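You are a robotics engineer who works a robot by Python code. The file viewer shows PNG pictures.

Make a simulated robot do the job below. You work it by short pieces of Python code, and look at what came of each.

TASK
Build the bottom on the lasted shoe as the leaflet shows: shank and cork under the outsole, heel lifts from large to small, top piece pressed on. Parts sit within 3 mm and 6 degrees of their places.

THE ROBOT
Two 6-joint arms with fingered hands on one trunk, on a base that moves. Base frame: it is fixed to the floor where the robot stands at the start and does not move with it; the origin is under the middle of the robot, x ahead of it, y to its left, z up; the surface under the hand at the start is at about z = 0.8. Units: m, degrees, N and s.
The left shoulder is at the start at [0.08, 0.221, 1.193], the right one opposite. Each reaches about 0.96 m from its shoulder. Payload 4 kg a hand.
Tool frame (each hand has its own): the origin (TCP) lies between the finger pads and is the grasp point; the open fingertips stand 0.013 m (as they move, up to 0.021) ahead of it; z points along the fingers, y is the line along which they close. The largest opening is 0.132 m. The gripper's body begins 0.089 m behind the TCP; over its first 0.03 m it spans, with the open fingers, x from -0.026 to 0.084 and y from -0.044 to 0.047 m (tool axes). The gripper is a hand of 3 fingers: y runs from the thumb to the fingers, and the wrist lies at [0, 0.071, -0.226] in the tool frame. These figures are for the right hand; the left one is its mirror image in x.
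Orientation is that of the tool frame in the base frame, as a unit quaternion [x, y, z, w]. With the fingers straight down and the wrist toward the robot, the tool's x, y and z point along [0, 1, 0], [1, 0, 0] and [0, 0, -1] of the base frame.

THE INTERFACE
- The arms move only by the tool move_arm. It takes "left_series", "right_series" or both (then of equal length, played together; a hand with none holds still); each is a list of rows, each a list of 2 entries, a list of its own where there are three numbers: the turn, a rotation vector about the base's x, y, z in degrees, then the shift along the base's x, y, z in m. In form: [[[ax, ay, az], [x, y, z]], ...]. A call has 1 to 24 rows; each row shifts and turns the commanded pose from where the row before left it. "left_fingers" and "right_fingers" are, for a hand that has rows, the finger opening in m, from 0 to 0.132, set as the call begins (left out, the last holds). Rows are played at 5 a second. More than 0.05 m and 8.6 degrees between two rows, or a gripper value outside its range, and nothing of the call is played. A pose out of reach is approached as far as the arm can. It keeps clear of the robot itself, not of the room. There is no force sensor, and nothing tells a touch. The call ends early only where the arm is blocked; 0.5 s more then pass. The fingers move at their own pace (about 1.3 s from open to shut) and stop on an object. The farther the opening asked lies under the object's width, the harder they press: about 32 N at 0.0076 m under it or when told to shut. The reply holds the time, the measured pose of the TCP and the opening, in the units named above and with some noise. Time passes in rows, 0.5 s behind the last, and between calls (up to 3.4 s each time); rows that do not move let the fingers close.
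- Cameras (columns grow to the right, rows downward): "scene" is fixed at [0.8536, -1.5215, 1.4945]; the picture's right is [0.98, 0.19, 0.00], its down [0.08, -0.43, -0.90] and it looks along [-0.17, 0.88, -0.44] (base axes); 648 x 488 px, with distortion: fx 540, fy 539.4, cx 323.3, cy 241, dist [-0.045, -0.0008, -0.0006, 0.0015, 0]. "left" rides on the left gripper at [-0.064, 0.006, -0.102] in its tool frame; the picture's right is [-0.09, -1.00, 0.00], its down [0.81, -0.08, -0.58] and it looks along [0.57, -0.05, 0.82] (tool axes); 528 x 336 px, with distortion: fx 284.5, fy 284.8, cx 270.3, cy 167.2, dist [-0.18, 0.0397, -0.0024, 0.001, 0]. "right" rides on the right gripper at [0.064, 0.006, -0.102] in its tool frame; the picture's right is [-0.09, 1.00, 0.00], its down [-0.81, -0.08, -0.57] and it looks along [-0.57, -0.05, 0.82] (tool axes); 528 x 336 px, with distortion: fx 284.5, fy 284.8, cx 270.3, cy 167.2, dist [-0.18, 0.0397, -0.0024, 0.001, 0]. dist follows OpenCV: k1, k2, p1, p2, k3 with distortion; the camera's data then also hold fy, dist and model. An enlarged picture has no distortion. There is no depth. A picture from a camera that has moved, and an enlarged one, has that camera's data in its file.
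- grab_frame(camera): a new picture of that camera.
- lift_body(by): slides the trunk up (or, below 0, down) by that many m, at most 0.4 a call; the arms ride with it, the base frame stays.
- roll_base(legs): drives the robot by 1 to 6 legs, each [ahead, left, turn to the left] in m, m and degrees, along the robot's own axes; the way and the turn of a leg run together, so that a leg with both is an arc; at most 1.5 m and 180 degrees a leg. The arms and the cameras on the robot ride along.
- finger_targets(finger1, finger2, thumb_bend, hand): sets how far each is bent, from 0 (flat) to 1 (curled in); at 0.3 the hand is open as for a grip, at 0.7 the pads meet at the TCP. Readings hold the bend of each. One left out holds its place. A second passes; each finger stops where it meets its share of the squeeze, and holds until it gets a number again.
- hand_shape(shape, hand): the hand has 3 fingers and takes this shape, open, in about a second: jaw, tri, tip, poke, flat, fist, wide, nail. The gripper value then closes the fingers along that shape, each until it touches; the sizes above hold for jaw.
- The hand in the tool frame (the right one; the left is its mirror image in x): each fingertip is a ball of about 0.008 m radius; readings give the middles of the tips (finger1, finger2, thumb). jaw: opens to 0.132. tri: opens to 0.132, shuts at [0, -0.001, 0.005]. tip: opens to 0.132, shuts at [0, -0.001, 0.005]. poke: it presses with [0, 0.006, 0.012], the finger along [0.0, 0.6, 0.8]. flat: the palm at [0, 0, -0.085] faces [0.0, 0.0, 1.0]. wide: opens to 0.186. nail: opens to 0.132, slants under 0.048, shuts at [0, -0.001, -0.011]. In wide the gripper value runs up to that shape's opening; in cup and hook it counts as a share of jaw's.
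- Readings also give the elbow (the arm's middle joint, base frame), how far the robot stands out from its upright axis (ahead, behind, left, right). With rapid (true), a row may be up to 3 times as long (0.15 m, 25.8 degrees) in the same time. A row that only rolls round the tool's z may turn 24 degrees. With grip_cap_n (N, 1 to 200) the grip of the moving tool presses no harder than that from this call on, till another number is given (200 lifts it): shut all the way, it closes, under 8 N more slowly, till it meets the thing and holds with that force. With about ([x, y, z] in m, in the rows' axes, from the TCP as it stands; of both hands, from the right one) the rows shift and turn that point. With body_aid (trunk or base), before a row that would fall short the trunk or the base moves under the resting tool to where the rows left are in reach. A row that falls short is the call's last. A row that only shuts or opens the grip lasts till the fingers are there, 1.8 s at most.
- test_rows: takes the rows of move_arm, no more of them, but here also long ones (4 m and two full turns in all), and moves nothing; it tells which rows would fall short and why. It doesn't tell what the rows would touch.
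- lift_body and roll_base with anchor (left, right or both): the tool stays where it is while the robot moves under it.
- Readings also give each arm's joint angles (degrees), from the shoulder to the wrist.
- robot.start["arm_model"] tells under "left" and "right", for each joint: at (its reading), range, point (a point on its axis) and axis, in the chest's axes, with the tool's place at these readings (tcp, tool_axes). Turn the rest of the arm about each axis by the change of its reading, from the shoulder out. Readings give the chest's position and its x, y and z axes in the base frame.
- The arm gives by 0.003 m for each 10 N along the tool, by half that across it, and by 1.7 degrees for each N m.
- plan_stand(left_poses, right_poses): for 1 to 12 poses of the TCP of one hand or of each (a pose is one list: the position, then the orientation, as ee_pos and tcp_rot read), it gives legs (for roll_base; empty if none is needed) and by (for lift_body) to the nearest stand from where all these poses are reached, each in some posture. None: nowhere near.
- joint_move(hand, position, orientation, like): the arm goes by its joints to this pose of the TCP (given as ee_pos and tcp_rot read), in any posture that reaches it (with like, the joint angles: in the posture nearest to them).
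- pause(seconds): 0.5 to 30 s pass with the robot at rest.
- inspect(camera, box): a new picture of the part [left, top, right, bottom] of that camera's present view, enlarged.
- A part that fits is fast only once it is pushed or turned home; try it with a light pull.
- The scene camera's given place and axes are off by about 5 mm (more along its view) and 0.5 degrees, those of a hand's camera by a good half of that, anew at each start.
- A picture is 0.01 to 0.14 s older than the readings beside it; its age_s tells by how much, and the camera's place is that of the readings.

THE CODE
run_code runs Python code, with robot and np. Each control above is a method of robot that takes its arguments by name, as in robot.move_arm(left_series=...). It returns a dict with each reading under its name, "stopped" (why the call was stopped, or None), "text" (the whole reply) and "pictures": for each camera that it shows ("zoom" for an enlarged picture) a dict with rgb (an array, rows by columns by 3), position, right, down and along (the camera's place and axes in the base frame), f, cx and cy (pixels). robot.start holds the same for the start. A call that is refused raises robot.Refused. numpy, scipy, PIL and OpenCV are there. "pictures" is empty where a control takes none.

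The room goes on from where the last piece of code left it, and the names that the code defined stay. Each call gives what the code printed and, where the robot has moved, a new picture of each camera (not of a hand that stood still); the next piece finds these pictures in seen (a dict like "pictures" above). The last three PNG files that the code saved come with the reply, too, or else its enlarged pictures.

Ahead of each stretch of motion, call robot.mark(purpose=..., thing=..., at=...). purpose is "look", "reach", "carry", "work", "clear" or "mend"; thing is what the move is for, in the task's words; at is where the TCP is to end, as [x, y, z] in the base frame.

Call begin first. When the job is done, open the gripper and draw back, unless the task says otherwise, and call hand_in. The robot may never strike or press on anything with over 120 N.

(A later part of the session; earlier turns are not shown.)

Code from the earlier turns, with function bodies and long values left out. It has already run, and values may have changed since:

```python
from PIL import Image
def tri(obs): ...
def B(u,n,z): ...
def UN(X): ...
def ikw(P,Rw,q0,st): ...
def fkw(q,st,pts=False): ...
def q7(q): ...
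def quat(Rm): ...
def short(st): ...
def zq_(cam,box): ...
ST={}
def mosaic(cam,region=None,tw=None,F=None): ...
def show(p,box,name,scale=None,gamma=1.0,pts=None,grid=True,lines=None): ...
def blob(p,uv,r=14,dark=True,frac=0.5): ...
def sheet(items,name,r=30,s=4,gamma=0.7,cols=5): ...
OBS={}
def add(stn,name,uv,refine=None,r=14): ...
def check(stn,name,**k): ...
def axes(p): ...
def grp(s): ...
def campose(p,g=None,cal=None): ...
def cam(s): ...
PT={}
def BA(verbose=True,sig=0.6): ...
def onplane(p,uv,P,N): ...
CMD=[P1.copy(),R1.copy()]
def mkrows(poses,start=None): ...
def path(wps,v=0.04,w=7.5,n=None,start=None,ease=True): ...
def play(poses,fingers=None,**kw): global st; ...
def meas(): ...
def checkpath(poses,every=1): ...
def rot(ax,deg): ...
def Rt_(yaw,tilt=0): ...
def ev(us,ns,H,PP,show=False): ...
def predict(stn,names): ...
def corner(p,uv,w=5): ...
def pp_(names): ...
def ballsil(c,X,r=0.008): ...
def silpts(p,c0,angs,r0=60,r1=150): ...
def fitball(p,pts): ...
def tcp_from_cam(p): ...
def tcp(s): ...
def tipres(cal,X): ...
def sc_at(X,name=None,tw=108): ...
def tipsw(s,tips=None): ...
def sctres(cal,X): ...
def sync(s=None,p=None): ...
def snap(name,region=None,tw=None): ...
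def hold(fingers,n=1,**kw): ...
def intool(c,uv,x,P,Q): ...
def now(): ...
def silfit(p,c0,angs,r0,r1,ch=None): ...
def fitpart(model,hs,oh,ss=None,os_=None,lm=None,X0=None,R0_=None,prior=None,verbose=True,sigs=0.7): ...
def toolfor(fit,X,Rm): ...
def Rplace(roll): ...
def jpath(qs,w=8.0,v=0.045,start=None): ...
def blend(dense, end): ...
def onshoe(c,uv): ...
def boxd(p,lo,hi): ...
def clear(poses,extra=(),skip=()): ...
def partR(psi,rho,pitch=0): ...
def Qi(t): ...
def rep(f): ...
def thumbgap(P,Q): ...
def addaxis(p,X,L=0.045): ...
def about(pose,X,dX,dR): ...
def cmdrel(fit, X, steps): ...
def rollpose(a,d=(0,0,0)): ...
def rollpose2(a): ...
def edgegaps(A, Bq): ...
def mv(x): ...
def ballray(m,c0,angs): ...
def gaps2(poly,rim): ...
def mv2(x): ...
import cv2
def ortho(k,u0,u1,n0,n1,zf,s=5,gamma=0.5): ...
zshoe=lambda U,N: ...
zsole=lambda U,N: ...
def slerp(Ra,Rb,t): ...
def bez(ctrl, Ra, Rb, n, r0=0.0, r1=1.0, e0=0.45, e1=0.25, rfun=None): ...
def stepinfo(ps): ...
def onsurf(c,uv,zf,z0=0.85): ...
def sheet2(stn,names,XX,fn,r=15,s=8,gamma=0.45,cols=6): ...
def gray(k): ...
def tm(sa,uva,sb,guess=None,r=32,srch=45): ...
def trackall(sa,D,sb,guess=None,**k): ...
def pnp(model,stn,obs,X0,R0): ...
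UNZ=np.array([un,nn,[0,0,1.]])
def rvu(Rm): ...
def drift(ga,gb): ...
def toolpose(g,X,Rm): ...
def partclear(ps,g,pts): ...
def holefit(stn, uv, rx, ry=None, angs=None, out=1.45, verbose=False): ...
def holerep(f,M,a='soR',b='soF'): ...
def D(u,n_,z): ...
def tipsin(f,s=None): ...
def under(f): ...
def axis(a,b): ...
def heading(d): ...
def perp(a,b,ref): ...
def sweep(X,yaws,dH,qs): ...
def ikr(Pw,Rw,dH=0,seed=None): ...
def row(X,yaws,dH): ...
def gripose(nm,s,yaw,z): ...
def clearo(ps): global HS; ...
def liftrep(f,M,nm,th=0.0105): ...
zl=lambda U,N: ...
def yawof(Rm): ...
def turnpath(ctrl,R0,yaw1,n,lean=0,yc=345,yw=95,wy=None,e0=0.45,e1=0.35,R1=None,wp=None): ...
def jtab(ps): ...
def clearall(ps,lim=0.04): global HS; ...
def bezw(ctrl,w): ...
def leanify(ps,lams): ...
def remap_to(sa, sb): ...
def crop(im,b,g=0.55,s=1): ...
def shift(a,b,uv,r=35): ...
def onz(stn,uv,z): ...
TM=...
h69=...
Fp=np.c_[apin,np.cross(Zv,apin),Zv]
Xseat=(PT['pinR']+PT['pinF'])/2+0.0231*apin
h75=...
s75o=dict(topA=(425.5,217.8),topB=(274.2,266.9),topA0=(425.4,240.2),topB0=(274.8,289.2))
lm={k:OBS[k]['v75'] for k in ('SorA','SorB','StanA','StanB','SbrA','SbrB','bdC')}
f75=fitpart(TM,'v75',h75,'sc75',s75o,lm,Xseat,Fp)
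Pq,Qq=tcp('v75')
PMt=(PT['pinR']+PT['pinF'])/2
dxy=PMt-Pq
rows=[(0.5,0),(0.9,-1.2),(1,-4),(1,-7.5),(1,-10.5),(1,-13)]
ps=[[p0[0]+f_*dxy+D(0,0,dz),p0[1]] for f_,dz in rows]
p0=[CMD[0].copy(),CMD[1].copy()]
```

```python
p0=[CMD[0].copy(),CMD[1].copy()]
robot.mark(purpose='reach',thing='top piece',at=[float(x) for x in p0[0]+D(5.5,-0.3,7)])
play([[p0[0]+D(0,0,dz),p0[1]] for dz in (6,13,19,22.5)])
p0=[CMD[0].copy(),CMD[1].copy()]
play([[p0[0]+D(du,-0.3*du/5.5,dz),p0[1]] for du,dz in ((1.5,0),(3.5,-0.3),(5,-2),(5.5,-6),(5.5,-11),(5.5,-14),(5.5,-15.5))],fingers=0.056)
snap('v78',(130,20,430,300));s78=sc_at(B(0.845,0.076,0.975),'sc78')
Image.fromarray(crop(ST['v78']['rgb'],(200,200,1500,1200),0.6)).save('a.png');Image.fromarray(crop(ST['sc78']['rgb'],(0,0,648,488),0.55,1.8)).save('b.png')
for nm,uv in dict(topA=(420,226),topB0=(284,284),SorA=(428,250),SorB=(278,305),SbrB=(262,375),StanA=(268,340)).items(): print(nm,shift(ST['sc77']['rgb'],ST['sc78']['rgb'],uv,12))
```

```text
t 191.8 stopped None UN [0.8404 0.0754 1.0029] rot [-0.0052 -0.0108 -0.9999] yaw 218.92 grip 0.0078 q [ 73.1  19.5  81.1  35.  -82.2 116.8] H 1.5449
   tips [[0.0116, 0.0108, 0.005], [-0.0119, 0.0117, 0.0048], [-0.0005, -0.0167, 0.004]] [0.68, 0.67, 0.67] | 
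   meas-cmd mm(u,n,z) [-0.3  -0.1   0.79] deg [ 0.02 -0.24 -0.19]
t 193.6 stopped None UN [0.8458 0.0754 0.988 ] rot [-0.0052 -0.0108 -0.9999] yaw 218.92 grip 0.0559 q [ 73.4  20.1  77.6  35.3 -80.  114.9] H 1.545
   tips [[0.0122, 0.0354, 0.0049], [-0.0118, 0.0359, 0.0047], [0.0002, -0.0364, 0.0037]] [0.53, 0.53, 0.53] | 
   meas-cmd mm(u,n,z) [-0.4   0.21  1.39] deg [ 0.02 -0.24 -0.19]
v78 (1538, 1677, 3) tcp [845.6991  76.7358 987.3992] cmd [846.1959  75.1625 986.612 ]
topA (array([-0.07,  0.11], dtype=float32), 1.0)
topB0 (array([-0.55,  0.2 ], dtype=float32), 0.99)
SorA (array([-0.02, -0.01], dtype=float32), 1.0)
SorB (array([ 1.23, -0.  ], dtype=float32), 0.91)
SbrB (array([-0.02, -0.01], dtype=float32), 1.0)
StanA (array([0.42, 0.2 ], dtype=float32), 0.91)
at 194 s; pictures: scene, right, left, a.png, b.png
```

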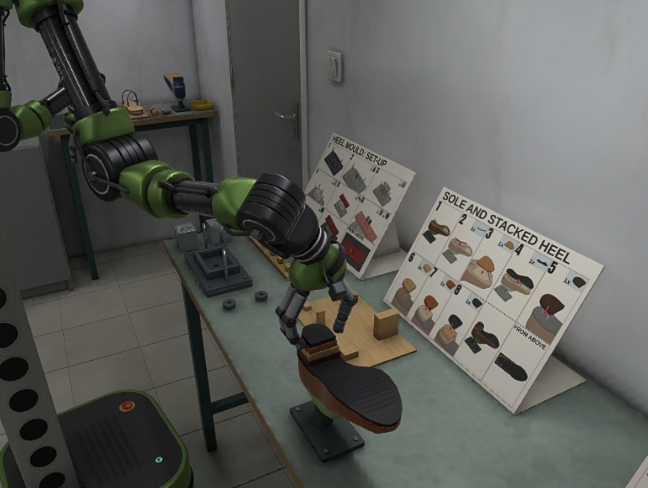

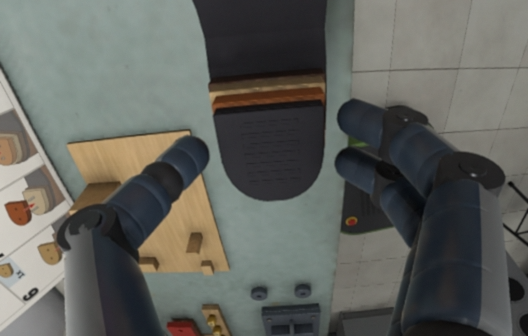

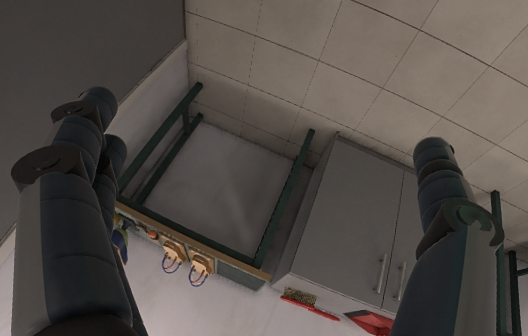

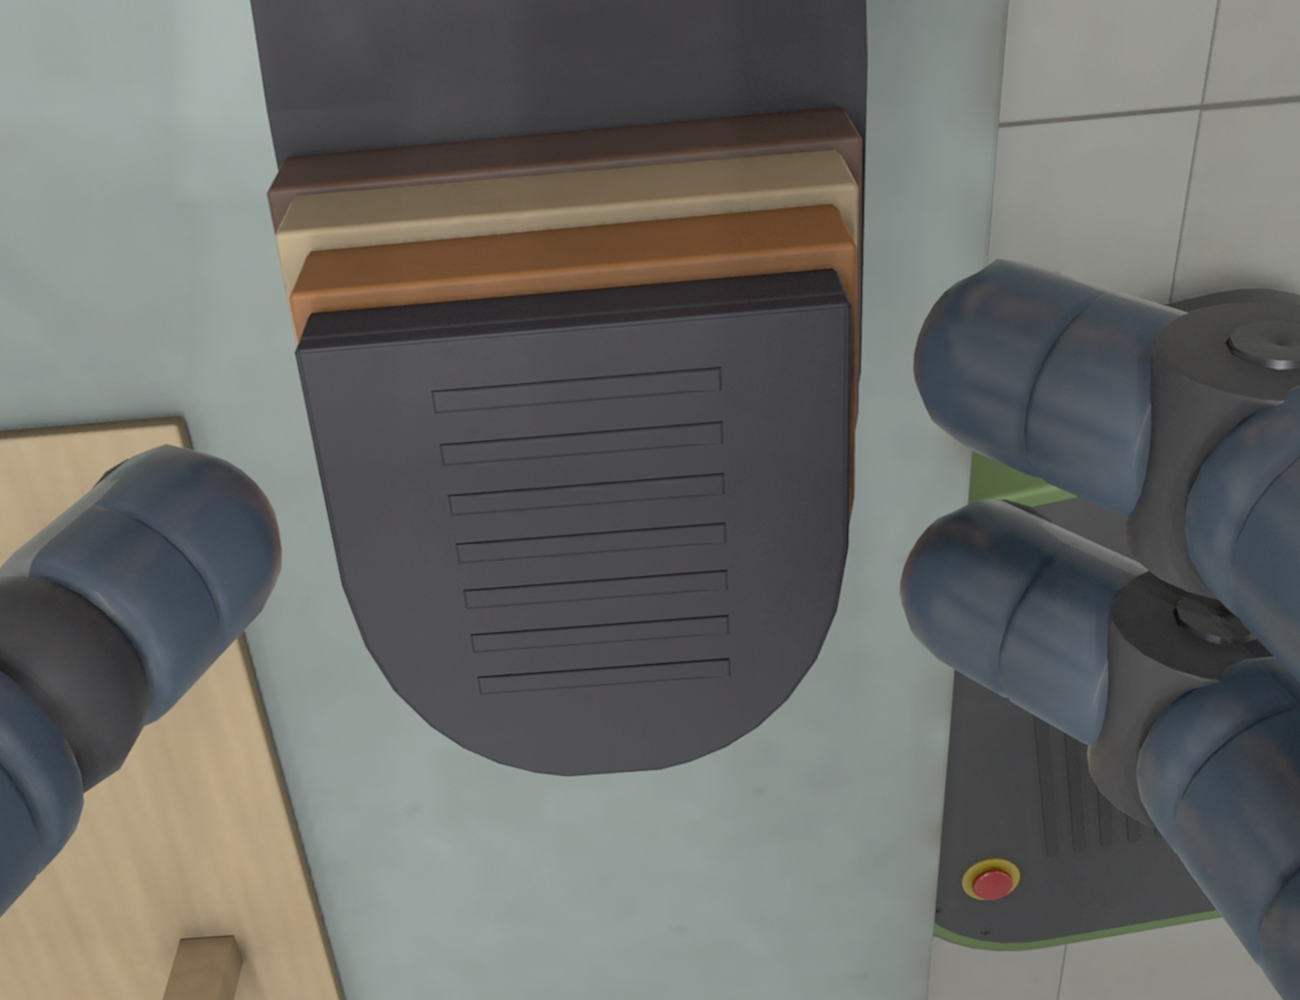

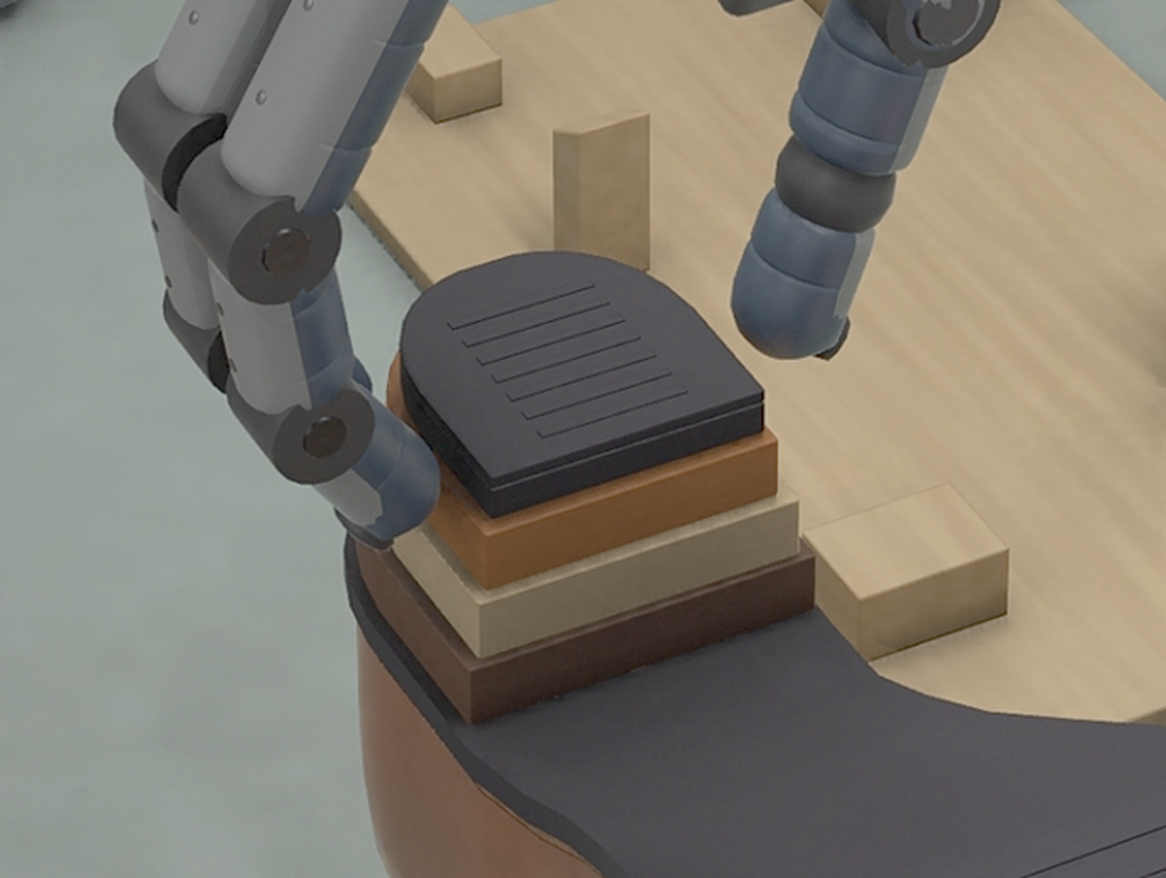

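```python
p0=[CMD[0].copy(),CMD[1].copy()]
robot.mark(purpose='work',thing='top piece',at=[float(x) for x in p0[0]+D(0,0,2)])
play([p0]*6,fingers=0.038,grip_cap_n=2.5)
s79=sc_at(B(0.845,0.076,0.975),'sc79');snap('v79',(190,70,370,220))
play([[p0[0]+D(0,0,dz),p0[1]] for dz in (1,2)])
s80=sc_at(B(0.845,0.076,0.975),'sc80');snap('v80',(190,70,370,220))
for a_,b_ in (('sc78','sc79'),('sc79','sc80')):
    print(a_,b_,[(nm,shift(ST[a_]['rgb'],ST[b_]['rgb'],uv,r_)) for nm,uv,r_ in (('topA',(420,226),10),('back',(300,143),14),('ribs',(335,205),22),('SorA',(428,250),10),('finger',(200,265),25))])
Image.fromarray(np.hstack([crop(ST[k]['rgb'],(130,90,500,420),0.55,2.2) for k in ('sc79','sc80')])).save('a.png')
Image.fromarray(np.hstack([crop(ST[k]['rgb'],(0,0,932,767),0.55) for k in ('v79','v80')])).save('b.png')
```

```text
t 195.5 stopped None UN [0.8456 0.0756 0.9877] rot [-0.0052 -0.0108 -0.9999] yaw 218.92 grip 0.0429 q [ 73.4  20.1  77.6  35.3 -80.  114.9] H 1.545
   tips [[0.0114, 0.0297, 0.0055], [-0.0122, 0.0287, 0.0043], [0.0005, -0.0301, 0.0036]] [0.57, 0.57, 0.57] | 
   meas-cmd mm(u,n,z) [-0.63  0.4   1.09] deg [ 0.02 -0.24 -0.19]
v79 (767, 932, 3) tcp [845.4964  76.9238 987.08  ] cmd [846.1959  75.1625 986.612 ]
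t 196.3 stopped None UN [0.8458 0.0757 0.9885] rot [-0.0052 -0.0108 -0.9999] yaw 218.92 grip 0.0428 q [ 73.4  20.2  77.7  35.3 -80.1 115. ] H 1.5449
   tips [[0.0114, 0.0297, 0.0055], [-0.0122, 0.0287, 0.0043], [0.0005, -0.0301, 0.0036]] [0.57, 0.57, 0.57] | 
   meas-cmd mm(u,n,z) [-0.43  0.49 -0.11] deg [ 0.02 -0.24 -0.19]
v80 (767, 932, 3) tcp [845.6766  77.0583 987.8319] cmd [846.1959  75.1625 988.612 ]
sc78 sc79 [('topA', (array([-0.02, -0.07], dtype=float32), 1.0)), ('back', (array([ 0.05, -0.03], dtype=float32), 1.0)), ('ribs', (array([ 0.22, -0.11], dtype=float32), 0.9)), ('SorA', (array([-0.01, -0.02], dtype=float32), 1.0)), ('finger', (array([10.95, -5.66], dtype=float32), 0.87))]
sc79 sc80 [('topA', (array([-0.  , -0.02], dtype=float32), 1.0)), ('back', (array([-0.04,  0.04], dtype=float32), 1.0)), ('ribs', (array([-0.05,  0.01], dtype=float32), 0.99)), ('SorA', (array([0.  , 0.04], dtype=float32), 1.0)), ('finger', (array([ 0.29, -1.74], dtype=float32), 1.0))]
at 196 s; pictures: scene, right, a.png, b.png
```

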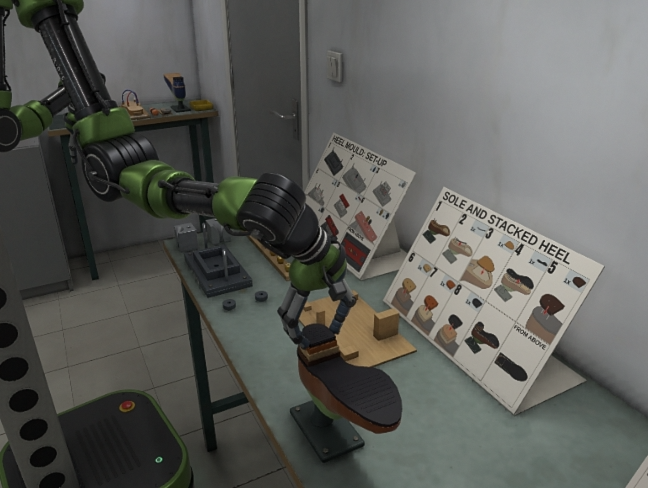

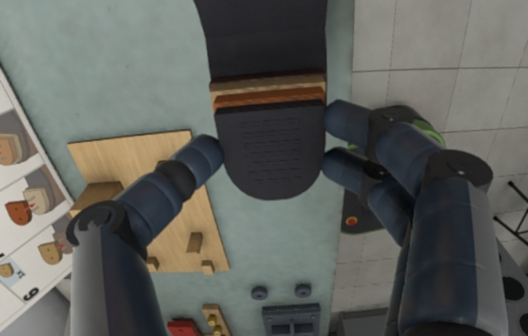

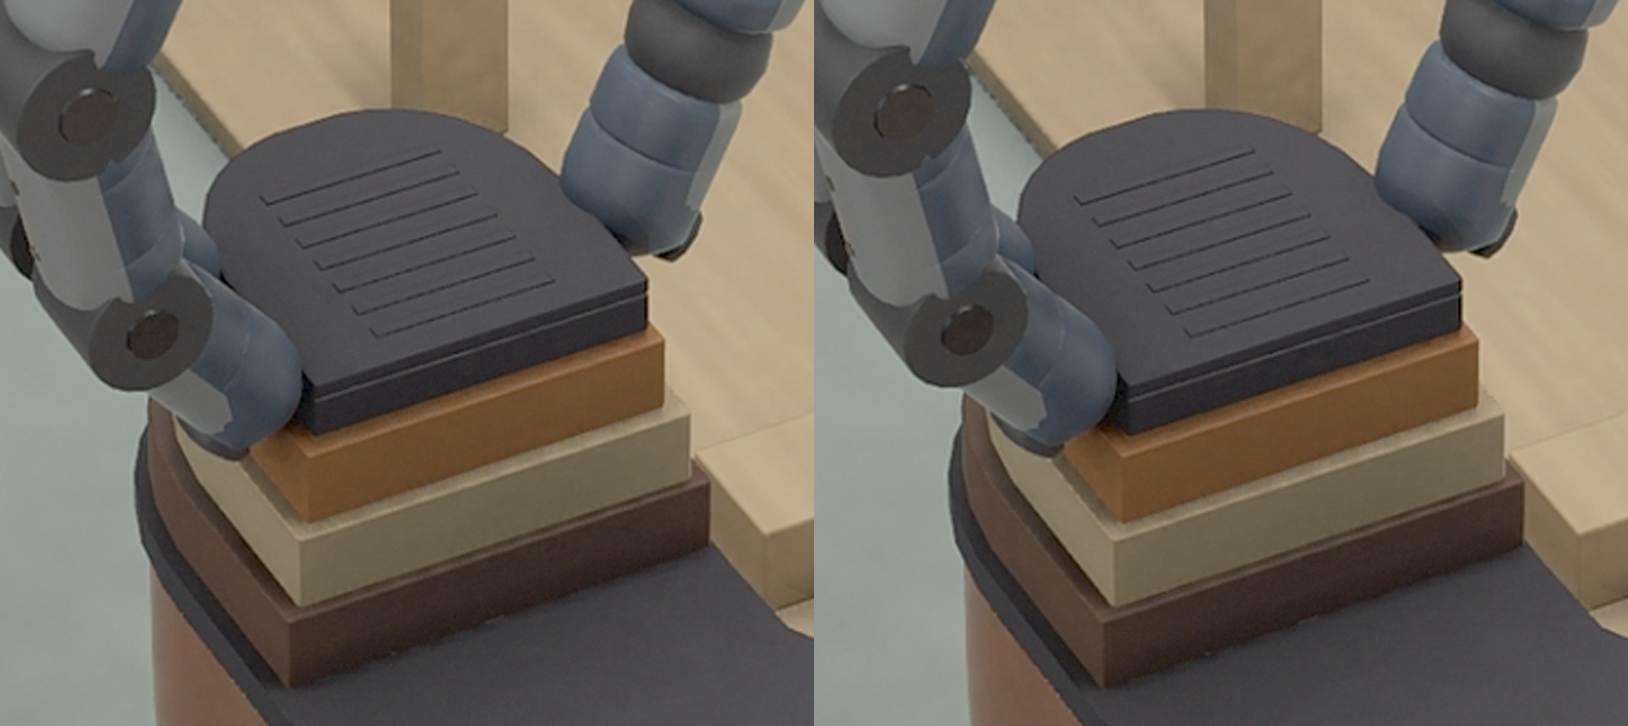

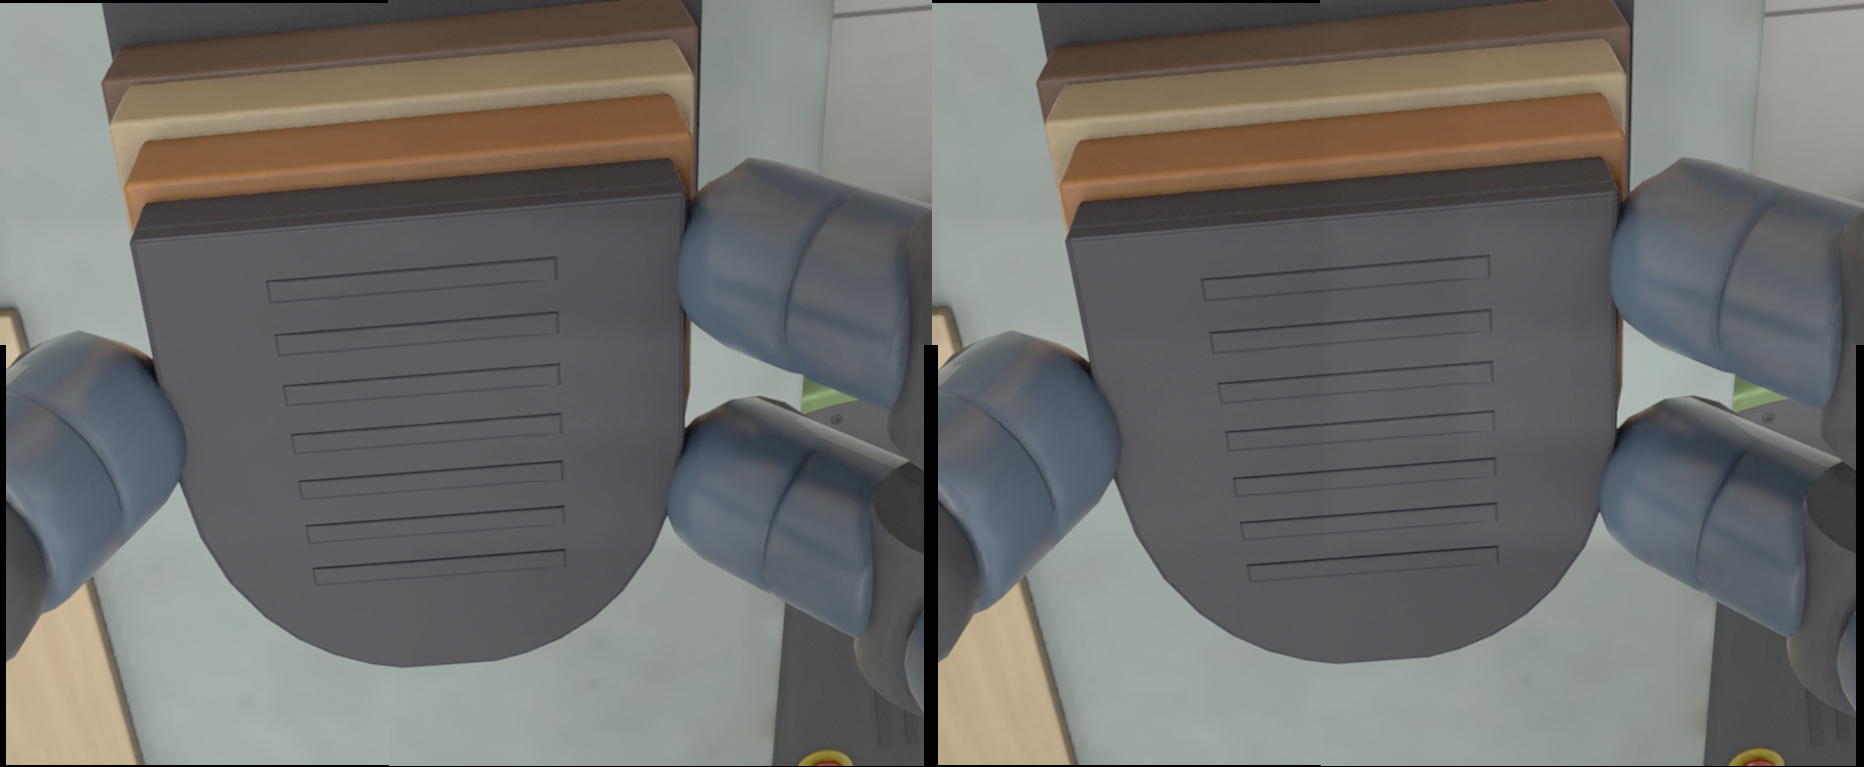

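```python
P0=CMD[0].copy();Pe=P0+D(15,-45,135)
ps=[[P0.copy(),CMD[1].copy()]]*2+bez([P0,P0+D(0,0,45),P0+D(5,-15,95),Pe],CMD[1],CMD[1],8,e0=0.3,e1=0.35)
t_=robot.test_rows(right_series=mkrows(ps))['text'];print(t_);print(clearall(ps[2:]))
assert 'every row is in reach' in t_
robot.mark(purpose='clear',thing='top piece',at=[float(x) for x in Pe])
play(ps,fingers=0.09,grip_cap_n=200)
snap('v81');s81=sc_at(B(0.845,0.076,0.975),'sc81')
w=zq_('scene',[280,310,420,450])
Image.fromarray(cv2.resize(crop(ST['v81']['rgb'],(0,0,*ST['v81']['rgb'].shape[1::-1]),0.6),None,fx=0.5,fy=0.5,interpolation=cv2.INTER_AREA)).save('a.png')
Image.fromarray(crop(ST['sc81']['rgb'],(0,0,648,488),0.55,1.8)).save('b.png')
Image.fromarray(crop(w['rgb'],(0,0,648,488),0.55,1.8)).save('c.png')
print([(nm,shift(ST['sc78']['rgb'],ST['sc81']['rgb'],uv,r_)) for nm,uv,r_ in (('topA',(420,226),10),('back',(300,143),14),('SorA',(428,250),10),('SbrB',(262,375),12))])
```

```text
every row is in reach
right fingertips at the last pose, as now bent (base frame): [[0.67, -0.904, 1.119], [0.656, -0.884, 1.119], [0.709, -0.856, 1.12]]
{'heel': (0.028, 0, (-0.012, 0.042, 0.005)), 'waist': (0.029, 0, (0.012, 0.042, 0.005)), 'pins': (0.029, 0, (0, -0.042, 0.004)), 'heel2': (0.036, 0, (0.012, 0.042, 0.005)), 'tan': (0.019, 0, (0, -0.042, 0.004)), 'or': (0.012, 0, (0, -0.042, 0.004))}
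t 199.8 stopped None UN [0.8614 0.0304 1.1253] rot [-0.0034 -0.0117 -0.9999] yaw 218.92 grip 0.0905 q [  78.7   24.1   94.9   37.1 -100.1  123.2] H 1.545
   tips [[0.0119, 0.0531, 0.0057], [-0.012, 0.0529, 0.0061], [-0.0005, -0.053, 0.0038]] [0.43, 0.43, 0.43] | 
   meas-cmd mm(u,n,z) [0.21 0.22 1.69] deg [ 0.07 -0.34 -0.19]
v81 (2080, 3276, 3) tcp [ 859.6973   31.2139 1124.3964] cmd [ 861.1909   30.1774 1123.612 ]
[('topA', (array([-0.  ,  0.47], dtype=float32), 0.99)), ('back', (array([-0.12, -0.03], dtype=float32), 1.0)), ('SorA', (array([-0.01,  0.28], dtype=float32), 0.99)), ('SbrB', (array([ 0.11, -0.03], dtype=float32), 0.99))]
at 200 s; pictures: scene, right, a.png, b.png, c.png
```

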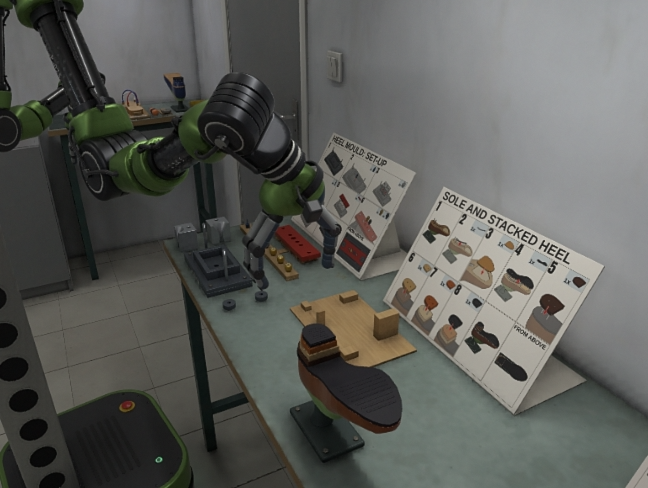

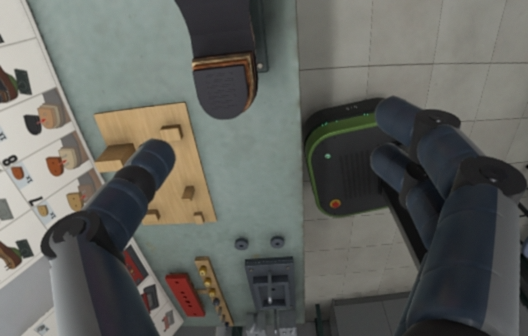

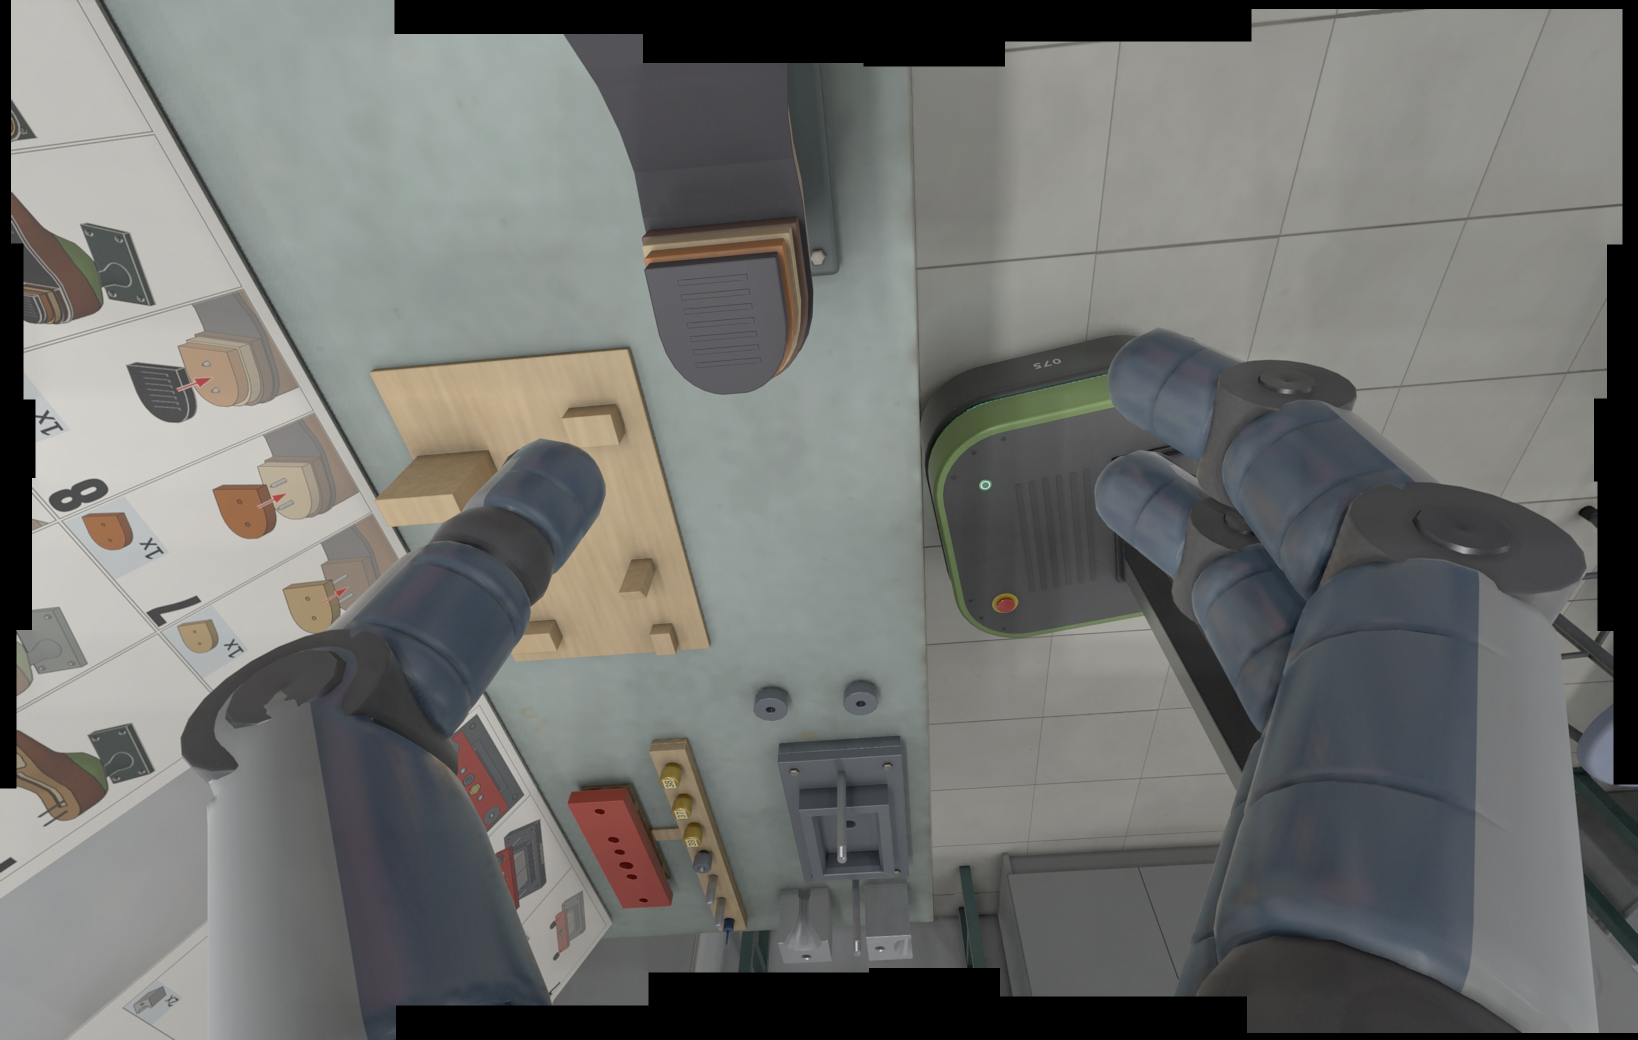

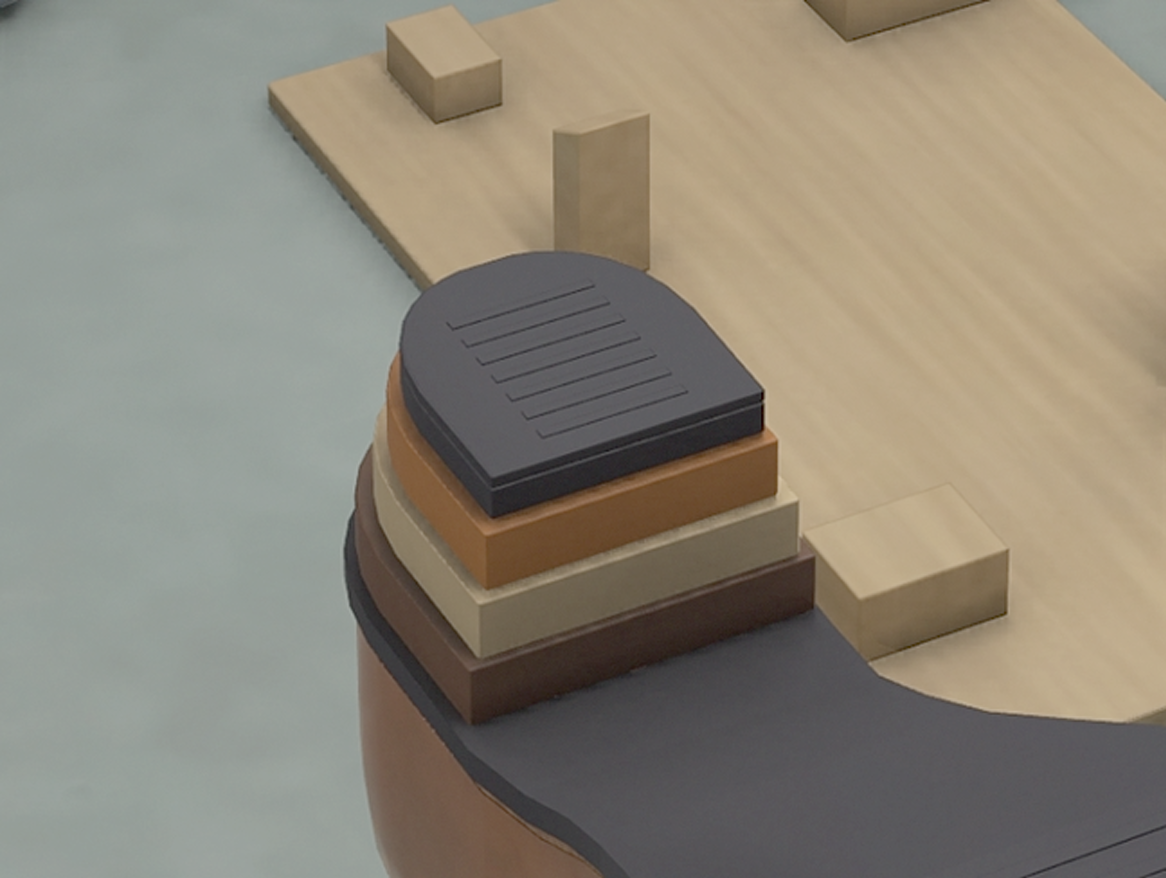

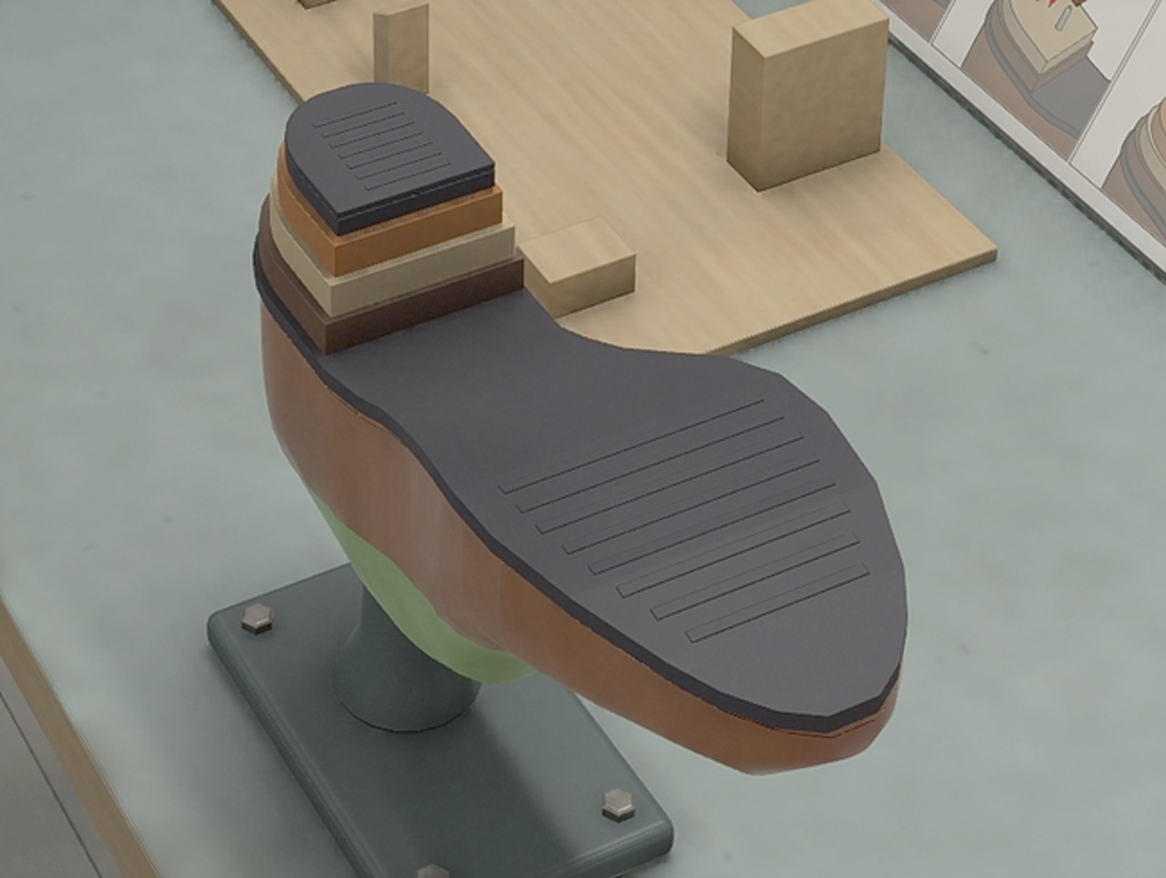

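```python
h78=trackall('v69',h69,'v78',guess={k:np.array(v)+d for (k,v),d in zip(h69.items(),[(-20,0),(-4,0),(-17,3),(-8,3),(-15,11),(-7,11),(-19,0),(-3,2)])},srch=12)
g68={k:OBS[k]['v68'] for k in ('SbrA','SbrB','StanA','StanB')}
lm=trackall('v68',g68,'v78',guess=dict(SbrA=(468,392),SbrB=(1061,338),StanA=(1057,383),StanB=(476,438)),r=14,srch=10)
so={k:np.array(v)+[-1.5,-1.65] for k,v in s75o.items()}
f78=fitpart(TM,'v78',h78,'sc78',so,lm,Xseat,Fp)
print('vs place',np.round(Fp.T@(f78['X']-Xseat)*1000,2),'att',rvu(f78['R']@Fp.T))
a=robot.start['pictures']['scene']['rgb'];b=robot.grab_frame(camera='scene')['pictures']['scene']['rgb']
Image.fromarray(np.hstack([crop(a,(140,120,648,488),0.7,1.7),crop(b,(140,120,648,488),0.7,1.7)])).save('a.png')
```

```text
topA [495.5 550.5] 0.99 | topB [1061.  514.] 0.87 | t1a [631.8 591.3] 0.85 | t1b [919.6 567.8] 0.54 | t7a [680.1 893. ] 0.8 | t7b [929.2 874.9] 0.92 | topA0 [509.6 513.6] 0.92 | topB0 [1032.2  468.3] 0.9 | 
SbrA [467.2 393.5] 1.0 | SbrB [1061.   338.6] 1.0 | StanA [1056.3  385.7] 0.98 | StanB [470.7 436.2] 0.95 | 
part [863.9   75.21 984.05] +- [0.07 0.11 0.15] rot(roll u,pitch n,yaw) [ 0.25 -1.1  -0.24] +- [0.27 0.29 0.16]
tcp [845.14  75.33 987.11] corr [-1.45 -0.45 -0.29] [0.   0.04 0.  ] res {'htopA': [-0.7, 0.5], 'htopB': [-7.7, -7.2], 'ht1a': [0.9, 0.8], 'ht1b': [2.3, 1.7], 'ht7a': [-0.4, -0.9], 'ht7b': [-0.7, -0.4], 'htopA0': [-2.2, 0.8], 'htopB0': [6.5, 3.5], 'lSbrA': [-1.7, -0.2], 'lSbrB': [0.2, 0.4], 'lStanA': [0.9, 0.9], 'lStanB': [2.8, 0.2], 'stopA': [0.2, 0.2], 'stopB': [-1.2, -0.4], 'stopA0': [0.4, -0.1], 'stopB0': [-1.1, -0.3]}
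vs place [ 0.51 -0.38  1.65] att [ 0.25 -1.1  -0.48]
at 200 s; pictures: a.png
```

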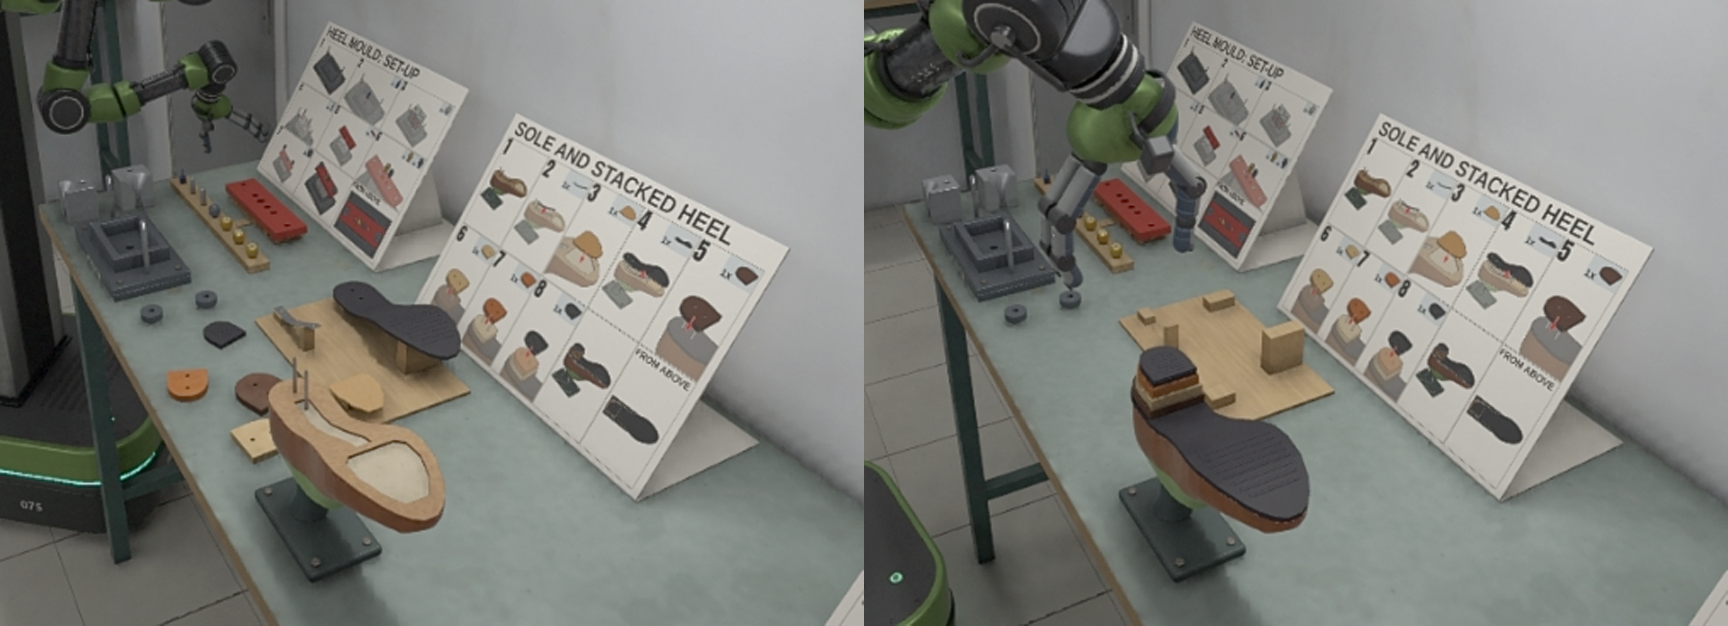

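```python
hh={k:v for k,v in h78.items() if k not in('topB','topB0')};hh.update(tbA=np.array([768.,975.5]),tbB=np.array([860.,969.]))
f78=fitpart(TM,'v78',hh,'sc78',so,{k:v for k,v in lm.items() if k!='StanB'},Xseat,Fp)
print('vs place',np.round(Fp.T@(f78['X']-Xseat)*1000,2),'att',rvu(f78['R']@Fp.T))
```

```text
part [863.9  75.4 983.9] +- [0.08 0.14 0.17] rot(roll u,pitch n,yaw) [-0.05 -0.1   0.15] +- [0.27 0.25 0.14]
tcp [845.27  75.37 987.66] corr [-1.33 -0.52  0.26] [-0.01 -0.   -0.01] res {'htopA': [-0.2, -0.3], 'ht1a': [0.5, -0.4], 'ht1b': [0.2, -0.5], 'ht7a': [1.1, 0.1], 'ht7b': [0.4, 0.1], 'htopA0': [-1.1, 1.6], 'htbA': [-0.8, -0.2], 'htbB': [-0.1, -0.2], 'lSbrA': [0.2, -0.6], 'lSbrB': [-0.2, 0.2], 'lStanA': [0.4, 0.4], 'stopA': [0.5, 0.6], 'stopB': [-0.3, -0.1], 'stopA0': [0.4, 0.0], 'stopB0': [-0.5, -0.3]}
vs place [ 0.51 -0.18  1.5 ] att [-0.05 -0.1  -0.09]
at 200 s; pictures: none, as the robot has not moved
```

Request:
hand_in()

```text
Handed in.
```

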